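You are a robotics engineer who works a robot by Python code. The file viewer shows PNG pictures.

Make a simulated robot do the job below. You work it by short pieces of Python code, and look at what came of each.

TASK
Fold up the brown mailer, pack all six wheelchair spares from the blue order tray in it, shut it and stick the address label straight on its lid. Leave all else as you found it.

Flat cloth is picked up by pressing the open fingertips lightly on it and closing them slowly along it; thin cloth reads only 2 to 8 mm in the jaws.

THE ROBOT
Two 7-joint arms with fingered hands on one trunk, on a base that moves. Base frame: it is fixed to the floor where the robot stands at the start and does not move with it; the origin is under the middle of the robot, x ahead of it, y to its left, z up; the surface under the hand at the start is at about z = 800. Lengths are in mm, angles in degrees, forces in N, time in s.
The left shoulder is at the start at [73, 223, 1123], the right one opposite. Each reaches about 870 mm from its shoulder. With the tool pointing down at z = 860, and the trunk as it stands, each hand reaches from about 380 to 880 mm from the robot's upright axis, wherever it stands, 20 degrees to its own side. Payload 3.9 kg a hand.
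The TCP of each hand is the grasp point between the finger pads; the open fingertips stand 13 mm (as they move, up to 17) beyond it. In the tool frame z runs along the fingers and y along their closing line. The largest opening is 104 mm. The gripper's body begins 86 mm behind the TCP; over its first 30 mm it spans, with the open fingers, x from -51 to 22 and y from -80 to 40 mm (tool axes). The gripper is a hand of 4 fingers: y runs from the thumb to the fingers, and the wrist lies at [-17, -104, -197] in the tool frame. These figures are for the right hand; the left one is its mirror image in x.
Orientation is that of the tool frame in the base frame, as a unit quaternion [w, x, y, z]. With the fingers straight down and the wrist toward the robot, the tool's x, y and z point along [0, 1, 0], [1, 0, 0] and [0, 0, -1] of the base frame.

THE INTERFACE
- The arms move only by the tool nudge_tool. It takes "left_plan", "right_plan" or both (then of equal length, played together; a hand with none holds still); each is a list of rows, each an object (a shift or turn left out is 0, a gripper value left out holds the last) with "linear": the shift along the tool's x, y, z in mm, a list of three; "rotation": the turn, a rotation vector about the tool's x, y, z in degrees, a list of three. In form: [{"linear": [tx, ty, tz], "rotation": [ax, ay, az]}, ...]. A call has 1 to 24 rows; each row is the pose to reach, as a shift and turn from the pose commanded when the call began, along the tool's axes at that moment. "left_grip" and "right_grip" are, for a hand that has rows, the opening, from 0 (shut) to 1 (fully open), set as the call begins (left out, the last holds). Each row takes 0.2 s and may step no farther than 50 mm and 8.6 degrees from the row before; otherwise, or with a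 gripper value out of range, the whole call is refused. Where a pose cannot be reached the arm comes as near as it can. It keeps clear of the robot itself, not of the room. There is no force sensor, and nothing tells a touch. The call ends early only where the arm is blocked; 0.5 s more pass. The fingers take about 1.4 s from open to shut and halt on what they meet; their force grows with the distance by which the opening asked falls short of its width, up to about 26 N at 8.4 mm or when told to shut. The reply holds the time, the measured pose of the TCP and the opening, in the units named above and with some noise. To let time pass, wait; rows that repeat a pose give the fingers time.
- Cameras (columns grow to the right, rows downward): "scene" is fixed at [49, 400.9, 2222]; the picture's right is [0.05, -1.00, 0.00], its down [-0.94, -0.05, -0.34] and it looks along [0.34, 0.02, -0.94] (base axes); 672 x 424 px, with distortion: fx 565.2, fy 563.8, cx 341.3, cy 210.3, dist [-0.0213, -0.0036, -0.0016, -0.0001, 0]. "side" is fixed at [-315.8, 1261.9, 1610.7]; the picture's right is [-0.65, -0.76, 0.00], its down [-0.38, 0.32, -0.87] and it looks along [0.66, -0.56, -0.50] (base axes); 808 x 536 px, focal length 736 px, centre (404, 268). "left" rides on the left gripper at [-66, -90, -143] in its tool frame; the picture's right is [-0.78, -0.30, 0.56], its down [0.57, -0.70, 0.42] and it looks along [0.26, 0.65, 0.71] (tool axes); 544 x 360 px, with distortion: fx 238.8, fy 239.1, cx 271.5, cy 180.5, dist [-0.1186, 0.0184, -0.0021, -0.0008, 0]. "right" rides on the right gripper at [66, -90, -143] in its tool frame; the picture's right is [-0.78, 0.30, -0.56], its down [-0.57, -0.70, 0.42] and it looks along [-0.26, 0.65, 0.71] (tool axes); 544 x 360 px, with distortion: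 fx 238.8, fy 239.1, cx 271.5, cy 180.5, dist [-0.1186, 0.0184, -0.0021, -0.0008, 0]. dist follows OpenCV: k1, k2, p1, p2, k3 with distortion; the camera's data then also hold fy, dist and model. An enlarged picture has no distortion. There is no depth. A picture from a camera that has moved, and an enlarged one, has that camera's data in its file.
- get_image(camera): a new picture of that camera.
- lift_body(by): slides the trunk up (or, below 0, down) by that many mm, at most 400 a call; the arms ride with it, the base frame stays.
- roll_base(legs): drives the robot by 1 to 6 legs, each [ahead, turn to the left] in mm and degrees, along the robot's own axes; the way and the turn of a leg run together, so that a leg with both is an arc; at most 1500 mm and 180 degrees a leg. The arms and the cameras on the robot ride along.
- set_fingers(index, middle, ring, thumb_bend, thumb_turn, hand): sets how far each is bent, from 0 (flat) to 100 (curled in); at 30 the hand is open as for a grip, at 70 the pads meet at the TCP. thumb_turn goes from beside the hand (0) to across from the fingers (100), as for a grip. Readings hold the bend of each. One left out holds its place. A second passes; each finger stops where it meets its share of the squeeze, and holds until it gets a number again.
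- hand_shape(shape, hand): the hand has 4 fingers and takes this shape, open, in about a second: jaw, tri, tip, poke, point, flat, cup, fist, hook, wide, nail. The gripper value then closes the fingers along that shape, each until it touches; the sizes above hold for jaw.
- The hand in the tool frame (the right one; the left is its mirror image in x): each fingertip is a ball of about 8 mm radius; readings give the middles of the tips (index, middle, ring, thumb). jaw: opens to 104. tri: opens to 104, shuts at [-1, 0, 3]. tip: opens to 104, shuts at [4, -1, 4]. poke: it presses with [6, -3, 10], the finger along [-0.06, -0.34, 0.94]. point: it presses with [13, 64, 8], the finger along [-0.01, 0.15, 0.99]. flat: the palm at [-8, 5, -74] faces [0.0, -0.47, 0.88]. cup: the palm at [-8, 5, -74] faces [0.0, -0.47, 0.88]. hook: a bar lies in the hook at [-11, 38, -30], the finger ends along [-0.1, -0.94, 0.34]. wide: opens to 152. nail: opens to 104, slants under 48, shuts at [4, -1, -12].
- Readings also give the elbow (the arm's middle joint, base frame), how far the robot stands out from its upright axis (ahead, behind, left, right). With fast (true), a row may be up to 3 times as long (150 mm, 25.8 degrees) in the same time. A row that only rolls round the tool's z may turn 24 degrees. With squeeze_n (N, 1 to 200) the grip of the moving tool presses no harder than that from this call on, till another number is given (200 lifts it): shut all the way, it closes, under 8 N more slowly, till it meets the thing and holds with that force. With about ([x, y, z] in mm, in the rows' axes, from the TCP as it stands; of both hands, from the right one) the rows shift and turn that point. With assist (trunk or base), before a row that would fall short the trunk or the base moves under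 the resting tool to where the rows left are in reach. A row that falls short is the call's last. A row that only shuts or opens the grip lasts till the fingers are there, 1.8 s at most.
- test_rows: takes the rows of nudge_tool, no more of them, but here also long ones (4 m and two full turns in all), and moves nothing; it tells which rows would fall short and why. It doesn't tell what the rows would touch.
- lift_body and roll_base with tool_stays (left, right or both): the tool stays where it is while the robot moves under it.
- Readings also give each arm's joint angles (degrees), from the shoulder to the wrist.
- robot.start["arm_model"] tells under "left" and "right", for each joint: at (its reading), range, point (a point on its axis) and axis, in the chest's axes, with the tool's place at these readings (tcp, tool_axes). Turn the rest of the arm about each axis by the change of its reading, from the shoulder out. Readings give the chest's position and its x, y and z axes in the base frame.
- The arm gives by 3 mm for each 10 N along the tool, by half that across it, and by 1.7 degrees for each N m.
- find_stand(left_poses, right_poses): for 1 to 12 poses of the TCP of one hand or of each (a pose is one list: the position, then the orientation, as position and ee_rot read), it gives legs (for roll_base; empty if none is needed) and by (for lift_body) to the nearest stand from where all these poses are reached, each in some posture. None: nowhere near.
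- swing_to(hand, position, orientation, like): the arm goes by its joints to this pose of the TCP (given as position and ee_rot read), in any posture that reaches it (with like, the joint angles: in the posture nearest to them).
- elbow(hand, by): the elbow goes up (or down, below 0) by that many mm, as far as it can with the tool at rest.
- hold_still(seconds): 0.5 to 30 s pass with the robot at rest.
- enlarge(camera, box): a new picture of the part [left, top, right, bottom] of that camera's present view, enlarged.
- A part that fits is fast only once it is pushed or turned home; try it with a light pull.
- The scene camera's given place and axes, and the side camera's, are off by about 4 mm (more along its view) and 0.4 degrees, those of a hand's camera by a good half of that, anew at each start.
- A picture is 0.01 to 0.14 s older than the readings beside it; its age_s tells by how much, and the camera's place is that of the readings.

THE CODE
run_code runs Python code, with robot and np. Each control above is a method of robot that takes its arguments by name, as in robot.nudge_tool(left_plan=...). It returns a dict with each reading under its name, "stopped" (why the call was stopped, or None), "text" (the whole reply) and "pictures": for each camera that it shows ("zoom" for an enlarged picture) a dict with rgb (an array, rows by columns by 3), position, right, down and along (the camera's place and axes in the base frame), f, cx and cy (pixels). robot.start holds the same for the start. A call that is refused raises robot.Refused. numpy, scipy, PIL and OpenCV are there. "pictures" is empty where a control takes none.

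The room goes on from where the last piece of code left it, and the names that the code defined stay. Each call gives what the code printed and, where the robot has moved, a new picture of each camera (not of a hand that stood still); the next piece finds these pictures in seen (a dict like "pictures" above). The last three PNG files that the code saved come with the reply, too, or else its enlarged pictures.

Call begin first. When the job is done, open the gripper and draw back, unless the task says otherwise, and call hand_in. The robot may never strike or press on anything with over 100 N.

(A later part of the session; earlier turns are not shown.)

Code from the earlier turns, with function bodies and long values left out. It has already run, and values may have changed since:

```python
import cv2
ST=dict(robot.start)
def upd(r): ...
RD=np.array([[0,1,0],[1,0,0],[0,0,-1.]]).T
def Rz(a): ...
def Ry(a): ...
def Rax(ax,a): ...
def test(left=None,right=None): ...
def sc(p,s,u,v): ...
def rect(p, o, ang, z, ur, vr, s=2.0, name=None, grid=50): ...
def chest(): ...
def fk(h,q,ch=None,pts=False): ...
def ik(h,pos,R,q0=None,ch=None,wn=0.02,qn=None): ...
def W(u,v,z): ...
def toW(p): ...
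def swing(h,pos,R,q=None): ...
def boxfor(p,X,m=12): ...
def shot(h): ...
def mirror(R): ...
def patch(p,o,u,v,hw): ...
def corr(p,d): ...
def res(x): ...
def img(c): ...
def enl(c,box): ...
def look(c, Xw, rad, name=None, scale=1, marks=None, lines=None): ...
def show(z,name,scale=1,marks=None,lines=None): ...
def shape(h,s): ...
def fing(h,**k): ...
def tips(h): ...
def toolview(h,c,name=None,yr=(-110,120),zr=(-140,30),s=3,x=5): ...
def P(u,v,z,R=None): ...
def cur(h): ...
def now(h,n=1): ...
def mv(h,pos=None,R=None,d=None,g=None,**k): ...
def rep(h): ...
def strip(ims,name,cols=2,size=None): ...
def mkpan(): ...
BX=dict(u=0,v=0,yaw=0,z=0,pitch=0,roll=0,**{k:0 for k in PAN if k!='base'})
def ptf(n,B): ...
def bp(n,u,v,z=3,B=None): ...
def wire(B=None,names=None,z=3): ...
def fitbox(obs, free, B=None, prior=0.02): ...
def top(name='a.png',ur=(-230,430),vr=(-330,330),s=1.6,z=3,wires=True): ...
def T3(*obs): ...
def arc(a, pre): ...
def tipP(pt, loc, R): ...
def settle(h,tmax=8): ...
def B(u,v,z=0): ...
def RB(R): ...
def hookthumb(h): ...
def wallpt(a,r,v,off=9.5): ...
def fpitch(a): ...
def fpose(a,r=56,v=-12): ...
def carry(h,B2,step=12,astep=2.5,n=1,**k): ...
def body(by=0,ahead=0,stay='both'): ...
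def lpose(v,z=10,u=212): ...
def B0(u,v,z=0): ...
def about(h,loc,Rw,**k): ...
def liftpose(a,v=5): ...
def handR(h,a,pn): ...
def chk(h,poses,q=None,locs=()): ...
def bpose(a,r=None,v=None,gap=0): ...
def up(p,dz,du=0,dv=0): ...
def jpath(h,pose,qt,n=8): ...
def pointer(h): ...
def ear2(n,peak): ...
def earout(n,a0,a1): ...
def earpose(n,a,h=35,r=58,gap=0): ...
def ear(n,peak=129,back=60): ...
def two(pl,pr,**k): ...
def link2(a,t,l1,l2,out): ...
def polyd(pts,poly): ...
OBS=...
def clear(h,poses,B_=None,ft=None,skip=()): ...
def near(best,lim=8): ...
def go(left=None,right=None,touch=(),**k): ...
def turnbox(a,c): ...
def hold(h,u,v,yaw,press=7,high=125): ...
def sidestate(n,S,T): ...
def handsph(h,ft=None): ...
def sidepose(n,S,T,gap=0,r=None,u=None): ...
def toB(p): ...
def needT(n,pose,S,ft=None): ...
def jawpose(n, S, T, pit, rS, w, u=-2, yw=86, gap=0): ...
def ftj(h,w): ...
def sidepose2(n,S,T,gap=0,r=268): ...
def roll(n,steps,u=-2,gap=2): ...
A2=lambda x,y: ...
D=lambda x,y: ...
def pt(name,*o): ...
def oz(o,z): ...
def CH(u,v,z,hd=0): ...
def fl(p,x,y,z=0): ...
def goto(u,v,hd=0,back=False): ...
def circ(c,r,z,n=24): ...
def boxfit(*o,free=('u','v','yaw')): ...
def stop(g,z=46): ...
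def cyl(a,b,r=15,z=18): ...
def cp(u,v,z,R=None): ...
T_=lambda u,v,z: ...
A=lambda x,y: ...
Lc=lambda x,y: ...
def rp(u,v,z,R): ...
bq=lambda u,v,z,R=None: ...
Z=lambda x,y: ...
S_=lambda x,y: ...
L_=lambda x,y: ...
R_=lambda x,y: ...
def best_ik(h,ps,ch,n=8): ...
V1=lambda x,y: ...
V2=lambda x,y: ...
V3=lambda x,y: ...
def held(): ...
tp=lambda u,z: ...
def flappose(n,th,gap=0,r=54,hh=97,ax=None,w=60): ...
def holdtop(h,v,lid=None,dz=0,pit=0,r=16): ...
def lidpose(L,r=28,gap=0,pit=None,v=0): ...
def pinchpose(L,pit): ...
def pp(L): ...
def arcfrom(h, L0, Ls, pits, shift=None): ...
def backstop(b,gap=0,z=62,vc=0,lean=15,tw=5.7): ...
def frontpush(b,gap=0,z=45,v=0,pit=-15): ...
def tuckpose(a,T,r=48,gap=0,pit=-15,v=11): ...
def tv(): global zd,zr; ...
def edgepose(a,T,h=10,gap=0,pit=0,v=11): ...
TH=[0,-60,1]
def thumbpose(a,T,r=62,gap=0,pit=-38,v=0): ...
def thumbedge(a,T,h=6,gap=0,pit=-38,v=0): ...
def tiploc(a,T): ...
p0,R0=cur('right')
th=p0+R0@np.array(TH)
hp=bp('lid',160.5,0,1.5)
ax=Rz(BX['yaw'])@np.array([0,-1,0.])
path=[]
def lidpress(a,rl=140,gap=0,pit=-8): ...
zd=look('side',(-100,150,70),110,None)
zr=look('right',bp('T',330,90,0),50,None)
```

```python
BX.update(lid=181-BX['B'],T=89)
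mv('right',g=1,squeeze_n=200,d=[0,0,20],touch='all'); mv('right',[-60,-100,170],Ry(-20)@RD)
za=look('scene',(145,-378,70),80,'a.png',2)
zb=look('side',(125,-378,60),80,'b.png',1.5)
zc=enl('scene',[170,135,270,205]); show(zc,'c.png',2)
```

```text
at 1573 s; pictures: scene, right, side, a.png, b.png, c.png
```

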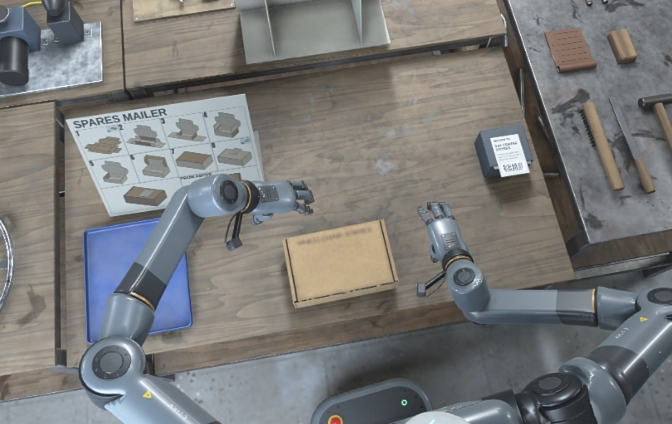

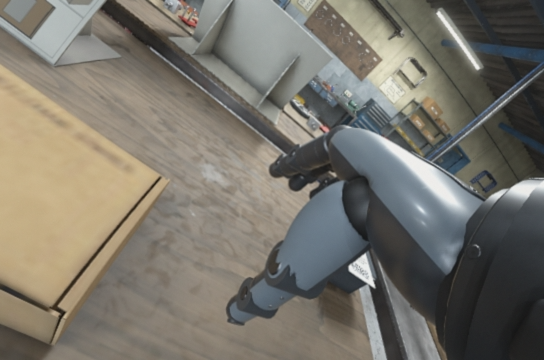

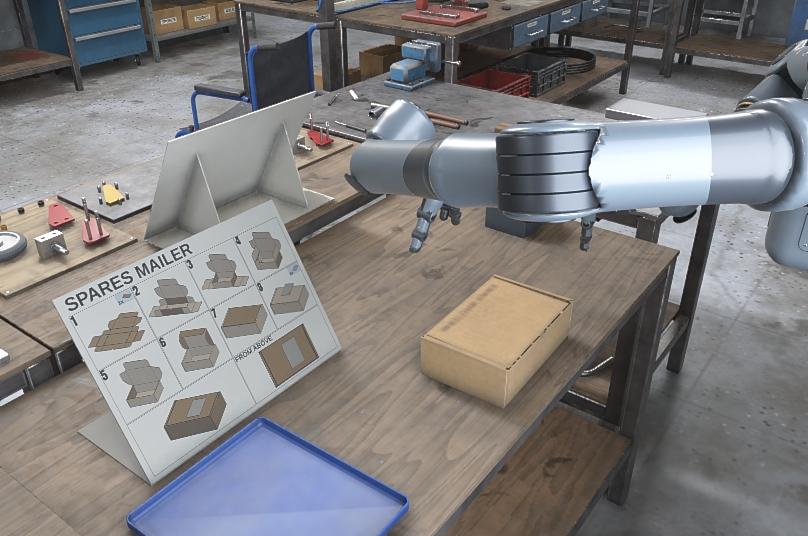

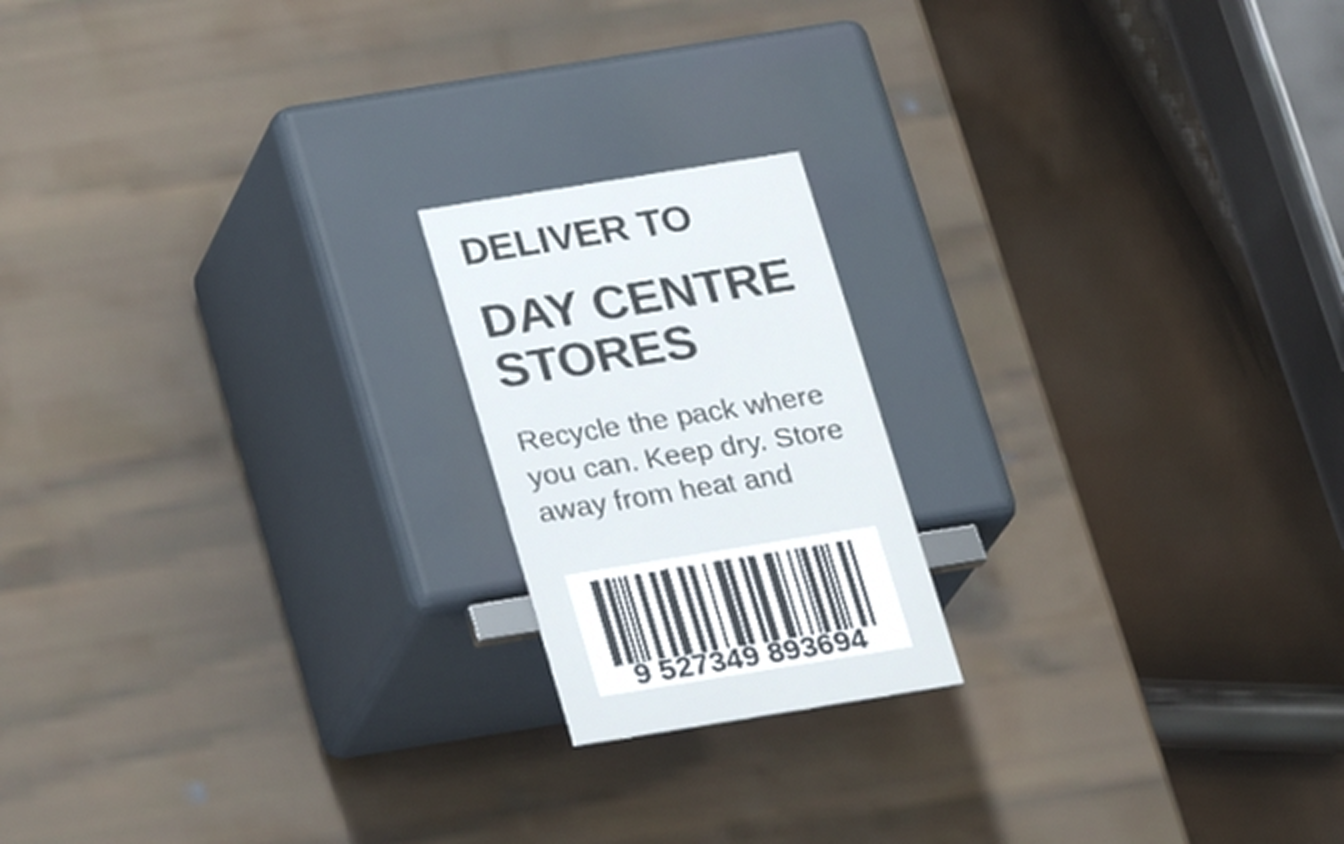

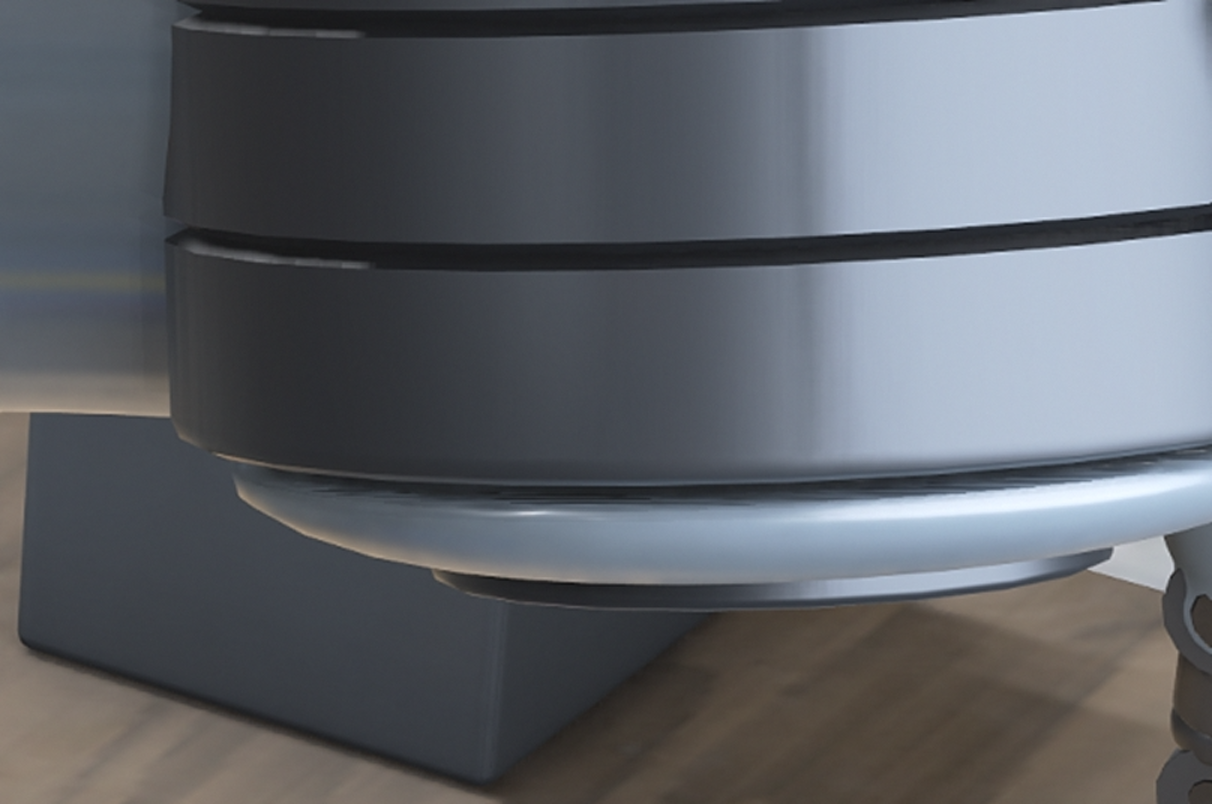

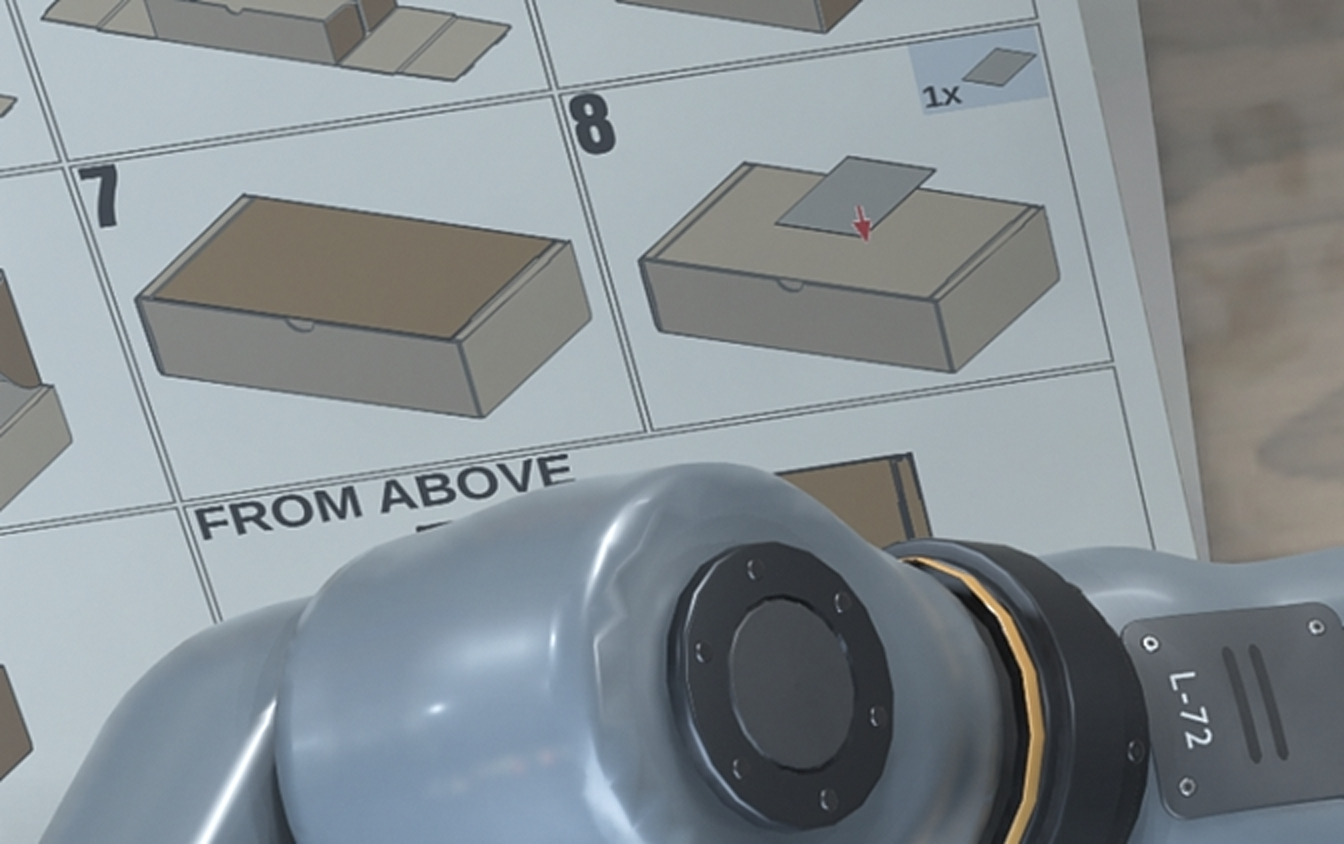

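```python
go(left=[P(-20,330,200,Rz(-45)@Ry(-10)@RD)],quiet=True)
body(by=-130); rep('left'); rep('right')
RG=Rz(-2.3)@Ry(-62)@RD
chk('right',[P(-20,-250,170,Ry(-40)@RD),P(20,-372,120,RG),P(92,-372,82,RG),P(-20,-372,130,RG),P(-60,-150,190,Ry(-55)@RD),P(-100,115,190,Ry(-50)@RD),P(-100,115,100,Ry(-45)@RD)])
print(OBS)
zb=look('side',(125,-378,60),80,'b.png',1.5)
zs=look('scene',(-55,115,80),110,'a.png',2)
zc=enl('scene',[170,160,270,215]); show(zc,'c.png',2)
```

```text
None
chest [-571.1   68.1  401. ] [array([-1.9, -2. ,  1.2]), array([ 2.8, -0.4,  0.2])]
left W [-21.9 328.  201.2] err [0. 0. 0.] rot [0. 0. 0.] w 102.9 b [31.0, 30.0, 30.0, 30.0, 98.0] q [ 70.  90. -85. 101. -46.  31. 129.]
right W [ -57.2 -100.4  170.2] err [0. 0. 0.] rot [0. 0. 0.] w 96.2 b [31.0, 30.0, 30.0, 35.0, 98.0] q [ 20.  84. -51. 144.   1. -67.  92.]
[-28.  64.  -4. 124. -32. -29.  92.] e0/0 wr [-226. -267.  253.] el [-539. -409.  283.] cam [-181. -184.  222.] []
[-13.  16.  18.  93. -27.  18.  46.] e0/0 wr [-203. -380.  120.] el [-518. -238.  127.] cam [-146. -299.  108.] []
[  1.  15.  19.  74. -25.  23.  39.] e0/0 wr [-131. -380.   82.] el [-439. -230.  125.] cam [ -74. -299.   70.] []
[-20.  15.  19. 101. -26.  18.  48.] e0/0 wr [-243. -380.  130.] el [-557. -236.  134.] cam [-186. -299.  118.] []
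[-32.   5. -11. 132. -44. -12.  44.] e0/0 wr [-281. -167.  217.] el [-616. -171.  142.] cam [-229.  -84.  198.] []
[-23.  -7. -49. 115. -90. -42.  67.] e0/0 wr [-318.   98.  236.] el [-578.  -97.  130.] cam [-267.  181.  213.] []
[-22.  -2. -45. 106. -92. -42.  79.] e0/0 wr [-313.   98.  165.] el [-575. -119.  126.] cam [-265.  181.  137.] []
{'disp': ((105, 232), (-440, -315), (0, 82)), 'label': ((78, 196), (-414, -337), (76, 84)), 'table': ((-191, 480), (-470, 900), (-60, 0))}
at 1585 s; pictures: scene, left, side, b.png, a.png, c.png
```

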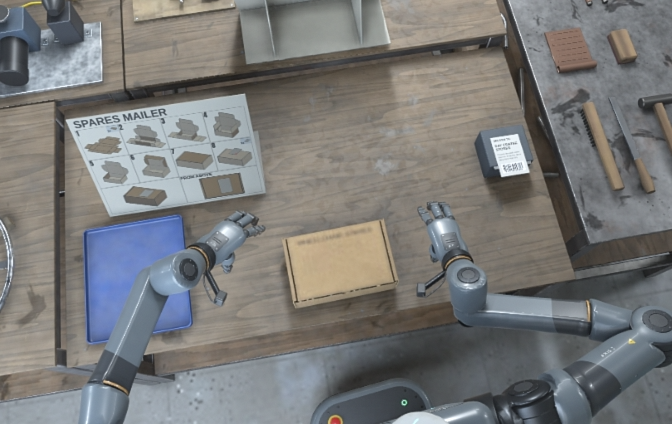

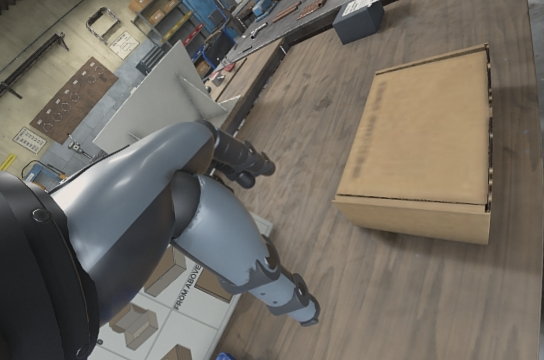

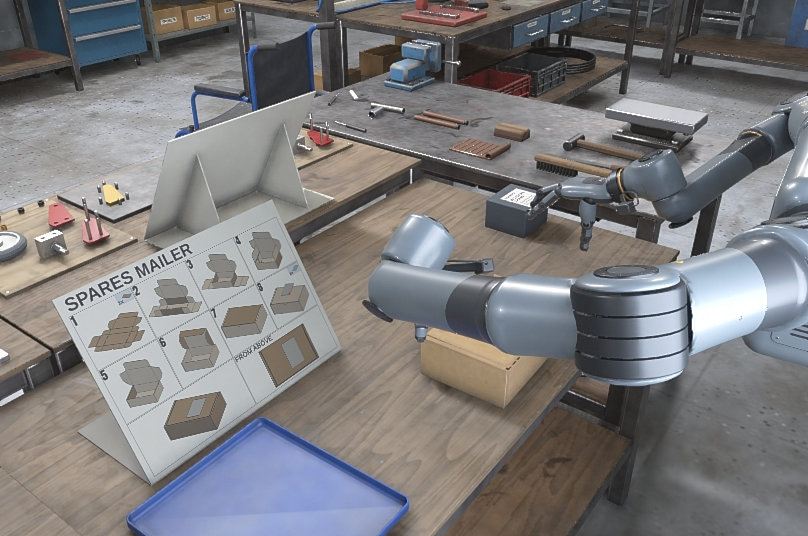

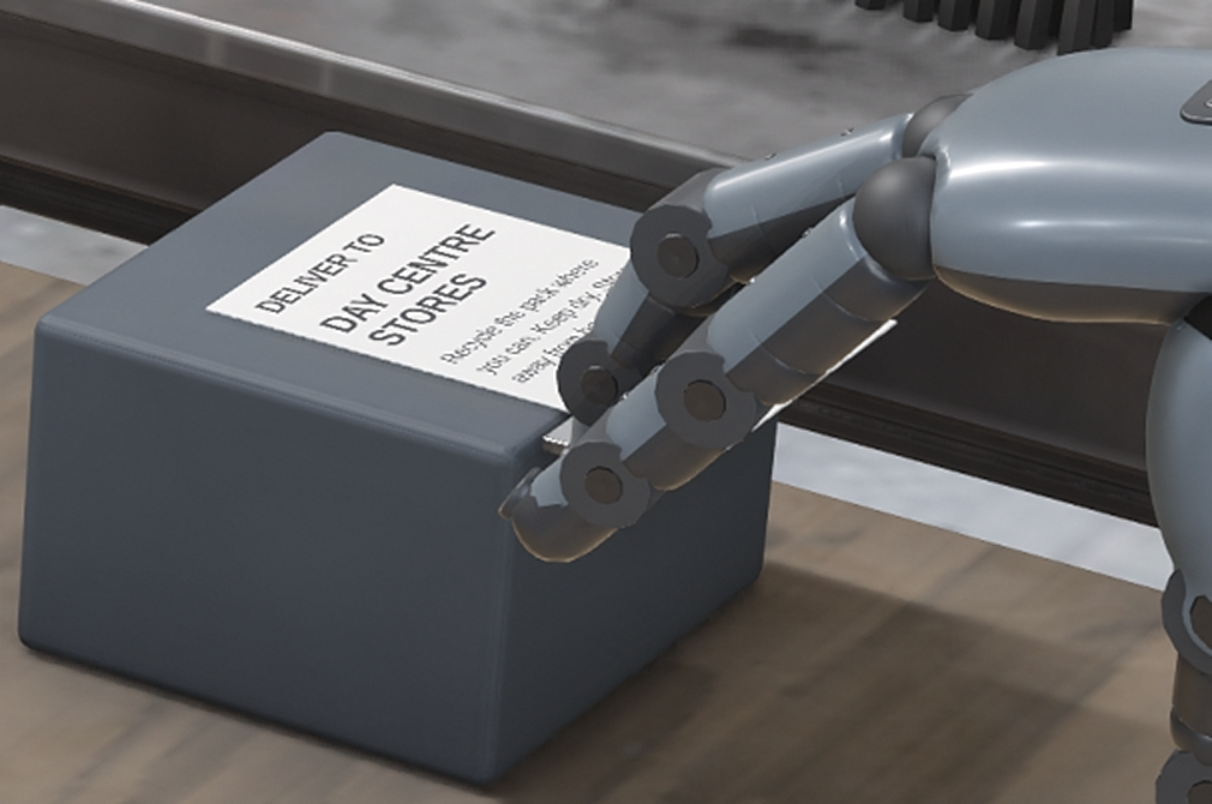

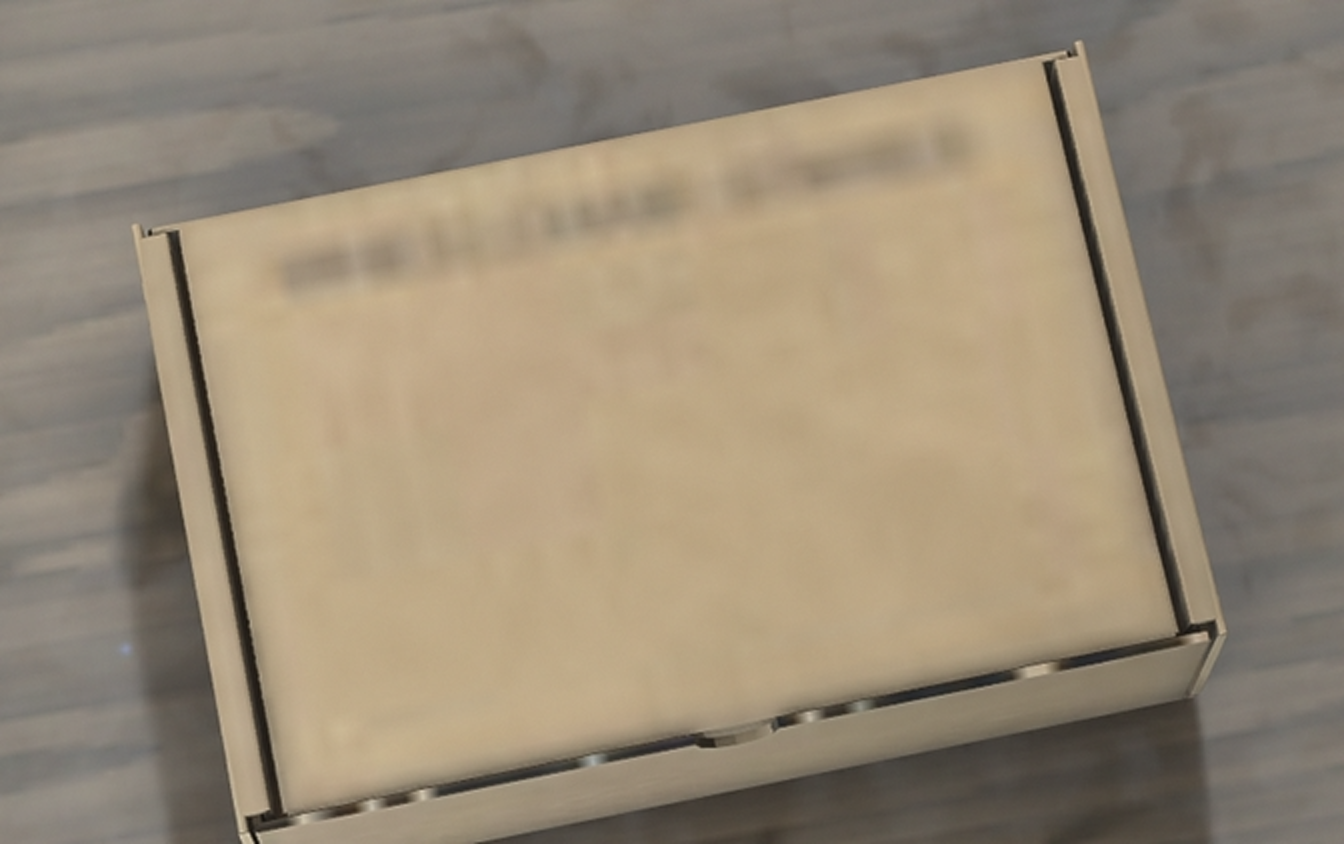

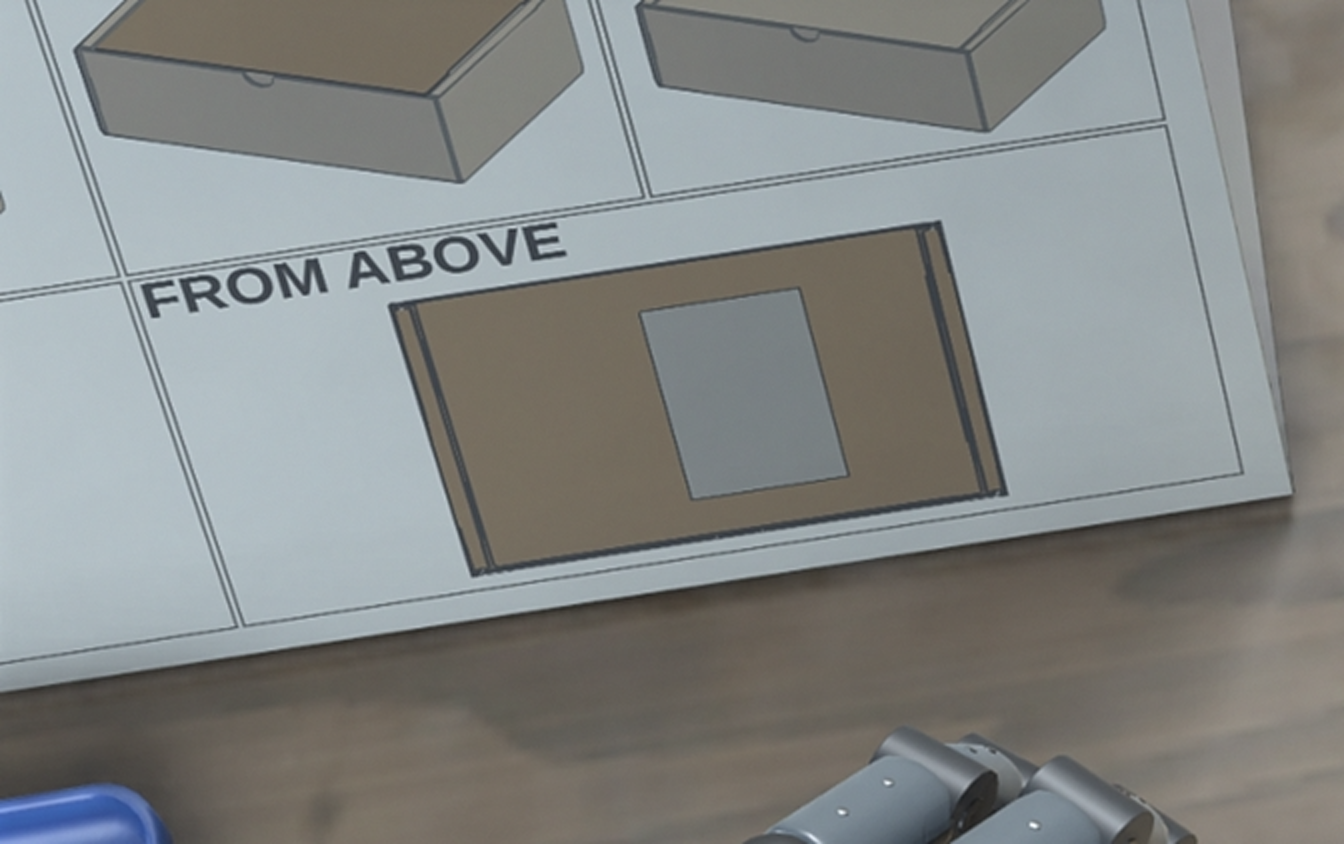

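```python
Hm=cv2.getPerspectiveTransform(np.float32([[390,304],[941,222],[1007,494],[472,575]]),np.float32([[82.5,128],[82.5,-128],[-82.5,-128],[-82.5,128]]))
q=cv2.perspectiveTransform(np.float32([[[640,313],[801,289],[849,476],[692,500]]]),Hm)[0]; print(q,q.mean(0))
z1=enl('scene',[105,175,185,215]); show(z1,'a.png',2)
z2=enl('side',[255,315,330,395]); show(z2,'b.png',1.5)
z3=enl('side',[150,375,240,450]); show(z3,'c.png',1.5)
```

```text
[[ 56.2  17.9]
 [ 56.2 -57.3]
 [-57.4 -57.1]
 [-57.6  17.7]] [ -0.7 -19.7]
at 1589 s; pictures: a.png, b.png, c.png
```

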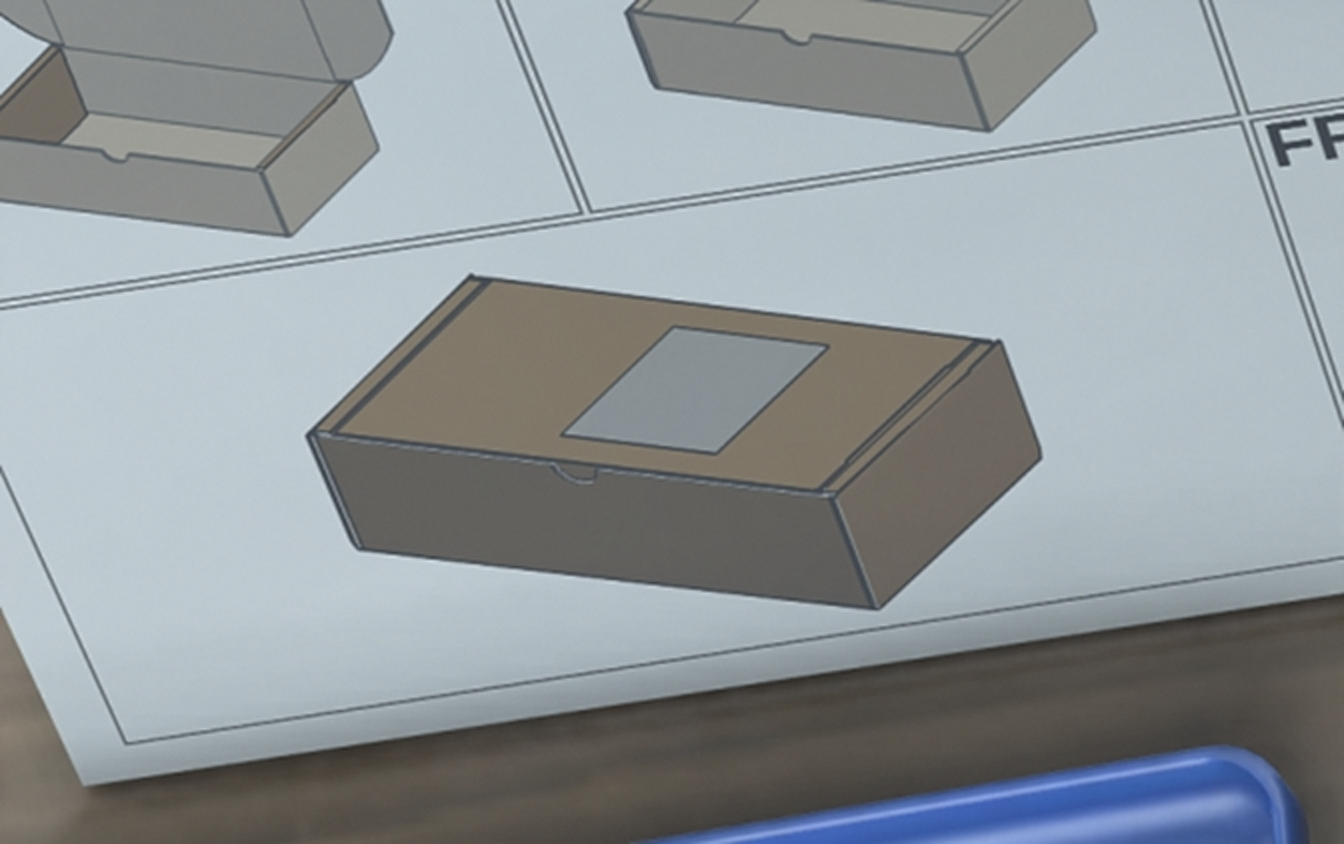

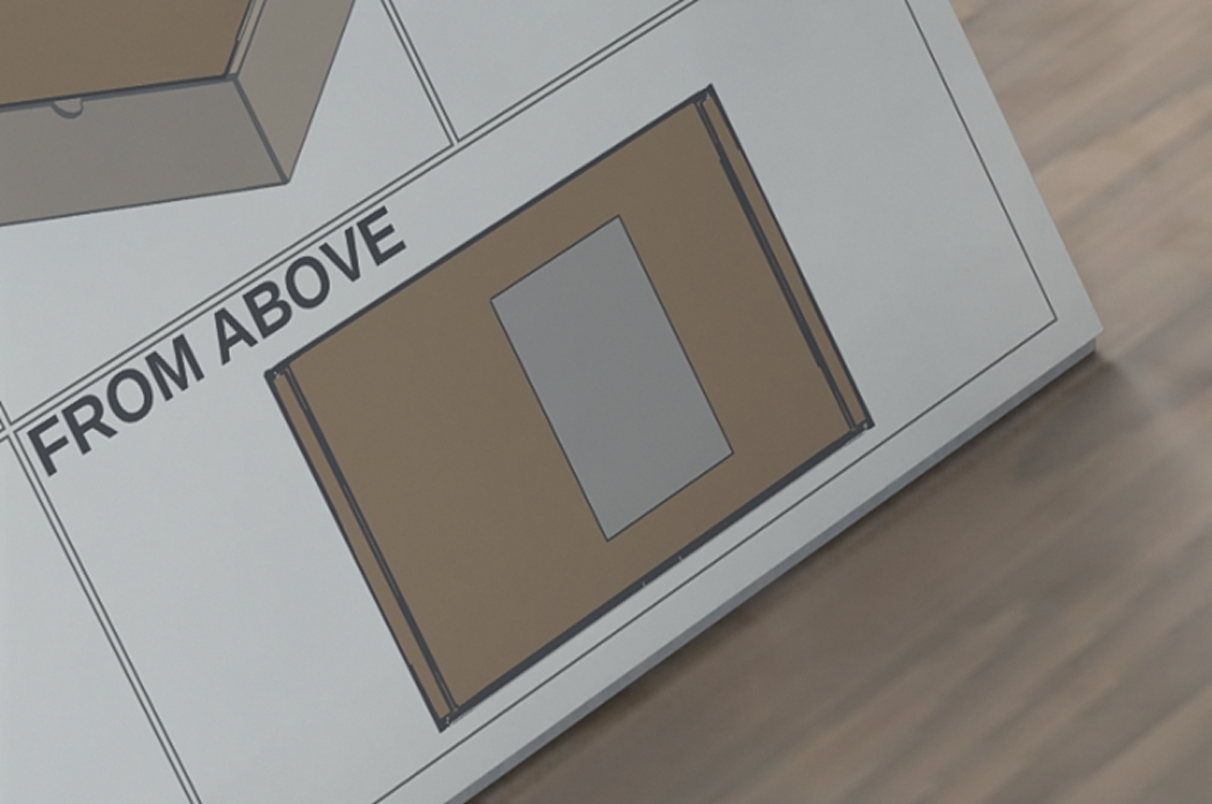

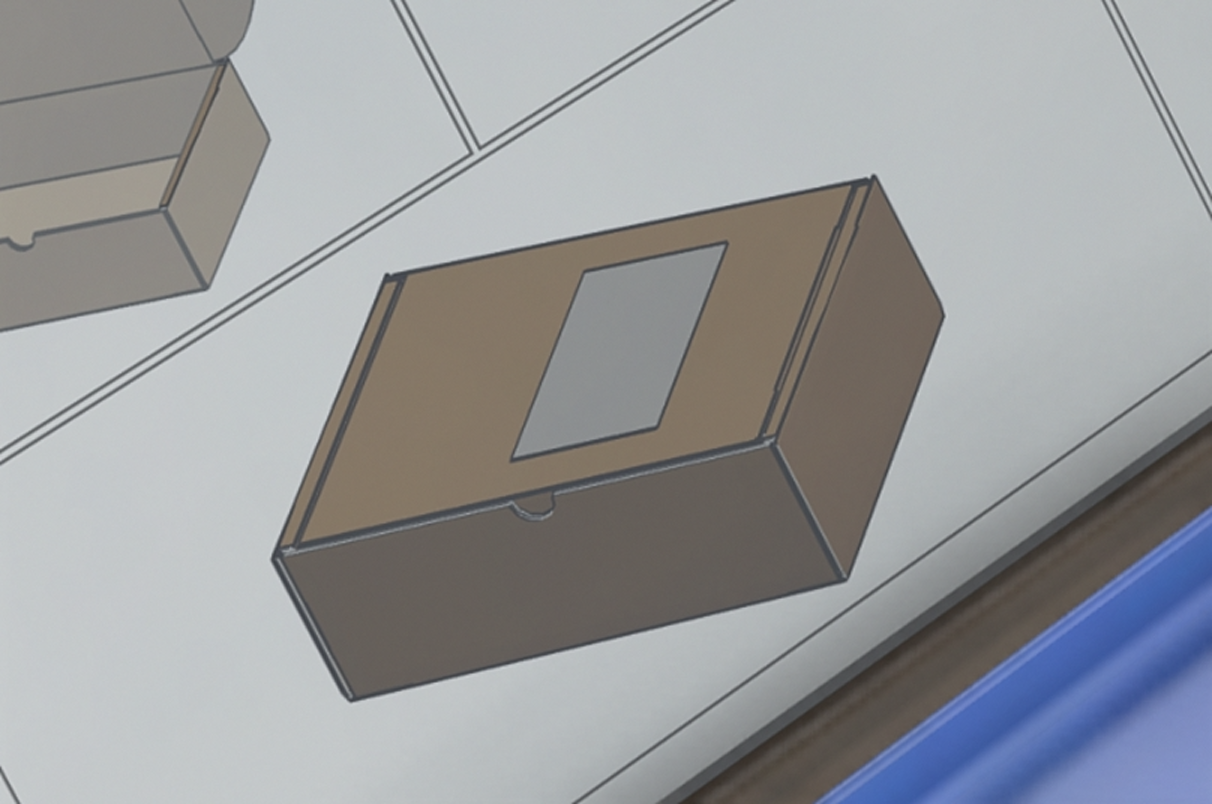

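```python
path=[P(-10,-200,170,Ry(-35)@RD),P(10,-330,135,Ry(-55)@RD),P(25,-368,112,RG)]
go(right=path,quiet=True); mv('right',g=0.45); settle('right',3); rep('right'); print(ST['right_fingertips'])
za=look('scene',(135,-378,75),65,'a.png',2)
zb=look('side',(115,-378,70),60,'b.png',1.5)
zr=look('right',(110,-378,75),70,'c.png',2)
```

```text
right W [  27.2 -365.7  110.3] err [ 2.2  2.3 -1.7] rot [0.2 0.1 0.6] w 46.8 b [52.0, 52.0, 52.0, 52.0, 100.0] q [-11.  13.  20.  91. -32.  21.  49.]
[[9.6, 30.7, 4.7], [-10.8, 31.1, 3.5], [-32.1, 31.8, 0.9], [-0.2, -32.2, 3.4]]
at 1597 s; pictures: scene, right, side, a.png, b.png, c.png
```

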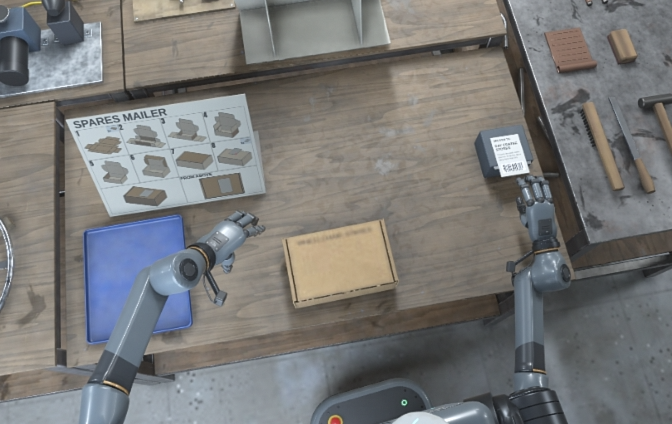

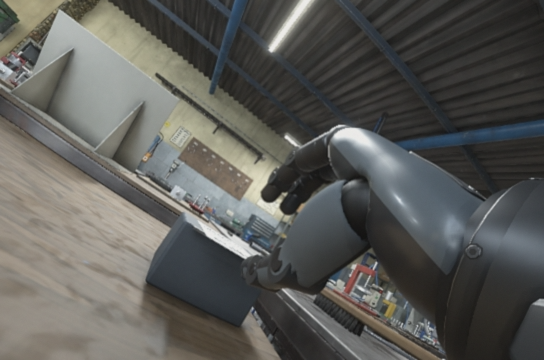

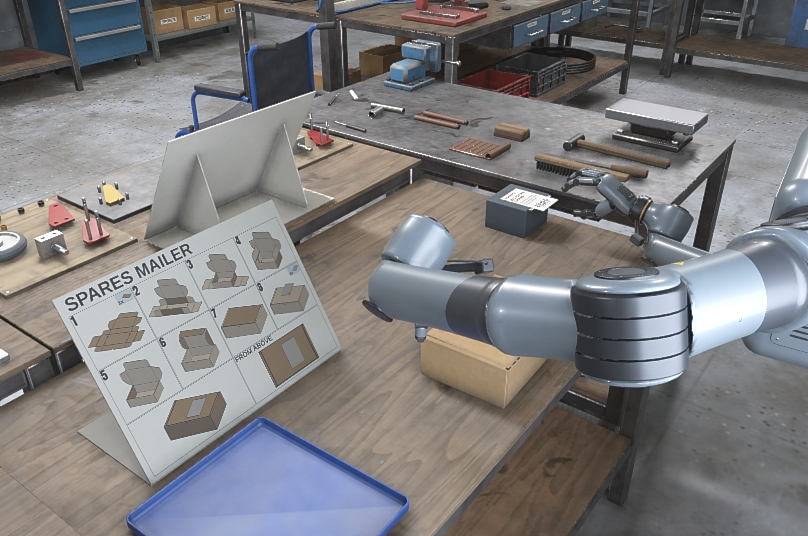

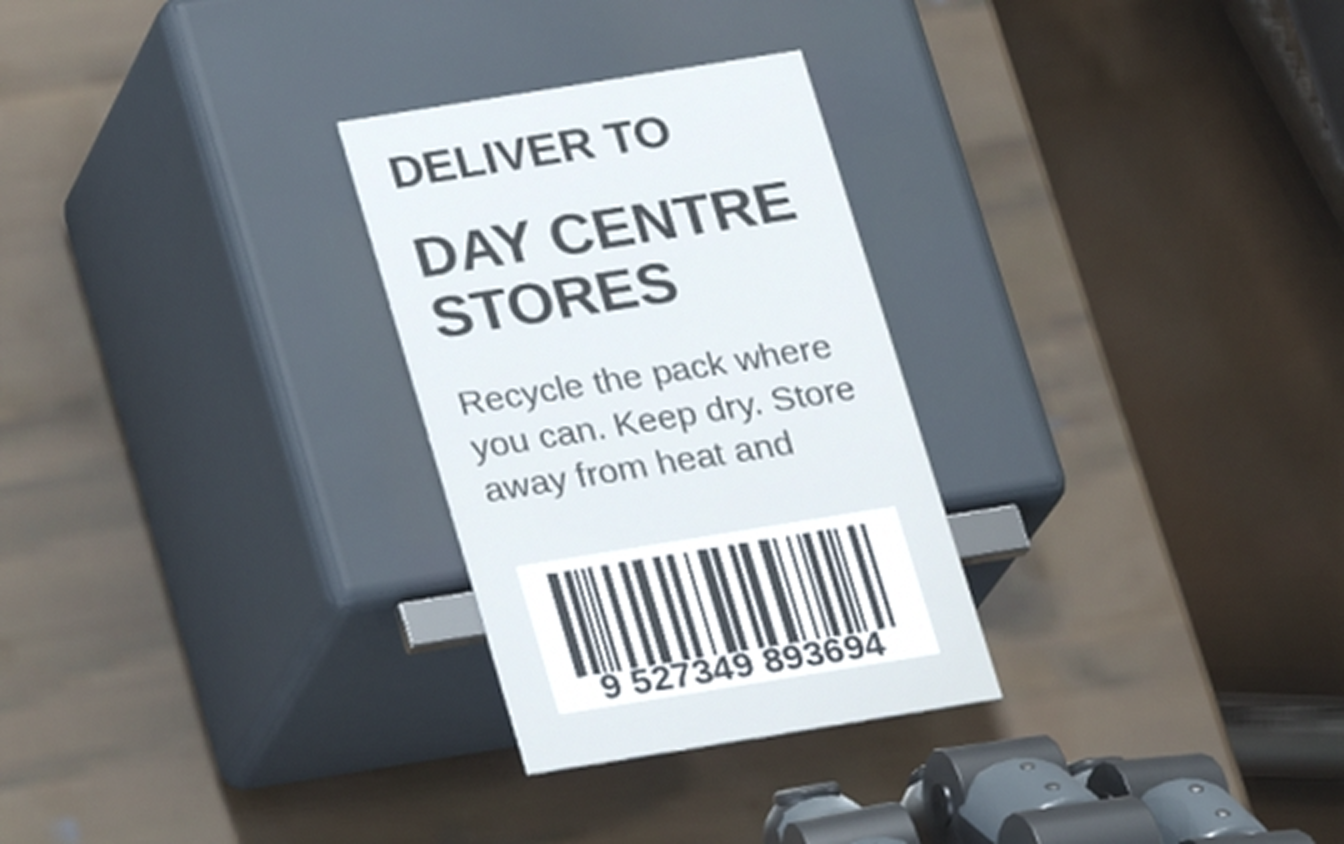

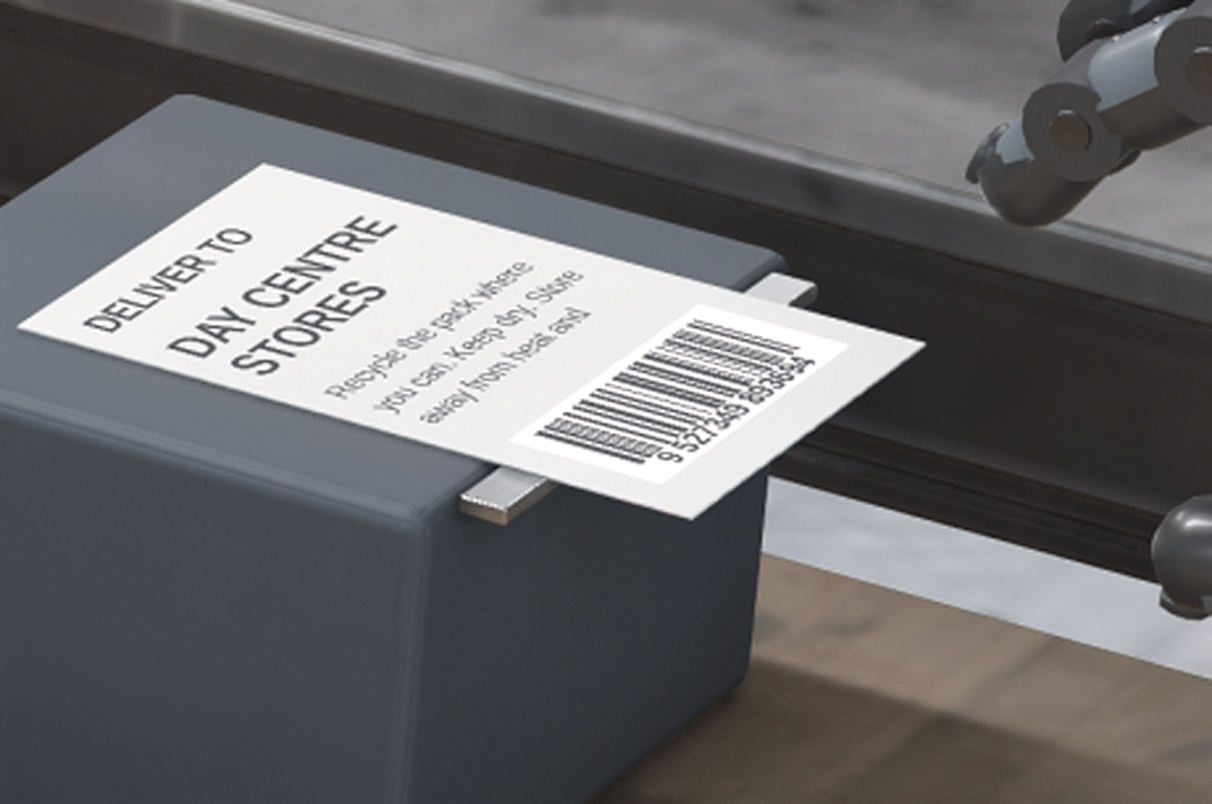

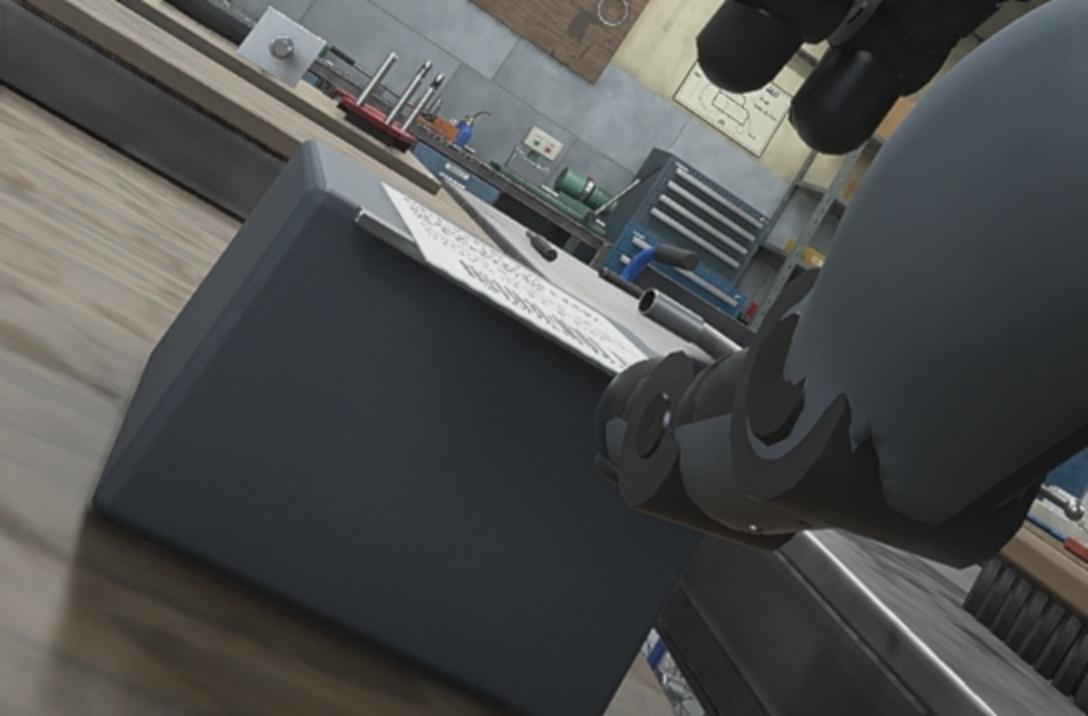

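```python
LB={}
LB['fl']=pt('far left',(za,2,338,122),(zb,1.5,18,327),(zr,2,382,181))
LB['fr']=pt('far right',(za,2,801,50),(zb,1.5,263,163))
LB['nl']=pt('near left',(za,2,528,775),(zb,1.5,693,519),(zr,2,425,261))
LB['nr']=pt('near right',(za,2,1002,697),(zb,1.5,925,343))
pt('near left 2',(za,2,528,775),(zb,1.5,693,519)); pt('far left 2',(za,2,338,122),(zb,1.5,18,327))
pt('bar l',(za,2,412,644),(zb,1.5,506,513),(zr,2,359,211)); pt('bar r',(za,2,1029,545),(zb,1.5,816,285))
print(tips('right'))
```

```text
far left [ 195.8 -340.3   76.3] [0.4 0.6 0.4]
far right [ 194.7 -416.2   75.7] [0.4 0.4]
near left [  82.2 -338.    75.9] [0.4 0.4 0.2]
near right [  81.1 -413.9   75.7] [0.3 0.3]
near left 2 [  82.4 -338.6   75.3] [0.2 0.2]
far left 2 [ 196.2 -340.9   75.3] [0.3 0.3]
bar l [ 106.9 -326.8   75. ] [0.6 0.7 0.5]
bar r [ 105.3 -426.3   74.5] [0.1 0.1]
[[  46.1 -356.7  135.2]
 [  44.6 -377.1  136.1]
 [  42.  -398.3  137.8]
 [  15.  -365.4   80.3]]
at 1597 s; pictures: none, as the robot has not moved
```

```python
shape('right','tri'); mv('right',g=0.35); settle('right',4); print(ST['right_fingertips'],ST['right_bend'])
RG=Rz(-1)@Ry(-62)@RD
gp=np.array([94.5,-375,75.8])
pg=tipP(gp,[0,-0.5,3.5],RG)
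print({k:v[:2] for k,v in clear('right',[pg]).items() if v[0]<40})
go(right=[up(pg,6,-50),up(pg,0,-25)],quiet=True); rep('right')
go(right=[pg],quiet=True,step=6,touch=('label','disp')); upd(robot.hold_still(seconds=.5)); rep('right'); print(tips('right'))
zb=look('side',(100,-378,76),45,'b.png',1.5)
zr=look('right',(95,-378,76),45,'c.png',2)
```

```text
[[9.2, 25.7, 3.8], [-11.2, 25.8, 2.8], [-30.4, -6.3, -53.4], [0.7, -26.8, 0.8]] [56.0, 56.0, 95.0, 55.0, 100.0]
{'disp': (8.8, 'indextip'), 'label': (6.8, 'indextip'), 'table': (23.5, 'wrist')}
right W [  67.3 -373.1   77.2] err [ 0.6  1.9 -0.7] rot [0.2 0.  0.2] w 38.5 b [56.0, 56.0, 95.0, 55.0, 100.0] q [ -2.  15.  20.  77. -29.  26.  44.]
right W [  93.2 -373.1   77.2] err [ 1.5  1.8 -0.7] rot [0.2 0.1 0.4] w 38.5 b [56.0, 56.0, 95.0, 55.0, 100.0] q [  2.  16.  20.  72. -28.  26.  42.]
[[ 108.7 -364.2   98.1]
 [ 107.7 -384.6   98.6]
 [  42.8 -403.    96.7]
 [  83.4 -372.8   51.8]]
at 1604 s; pictures: scene, right, side, b.png, c.png
```

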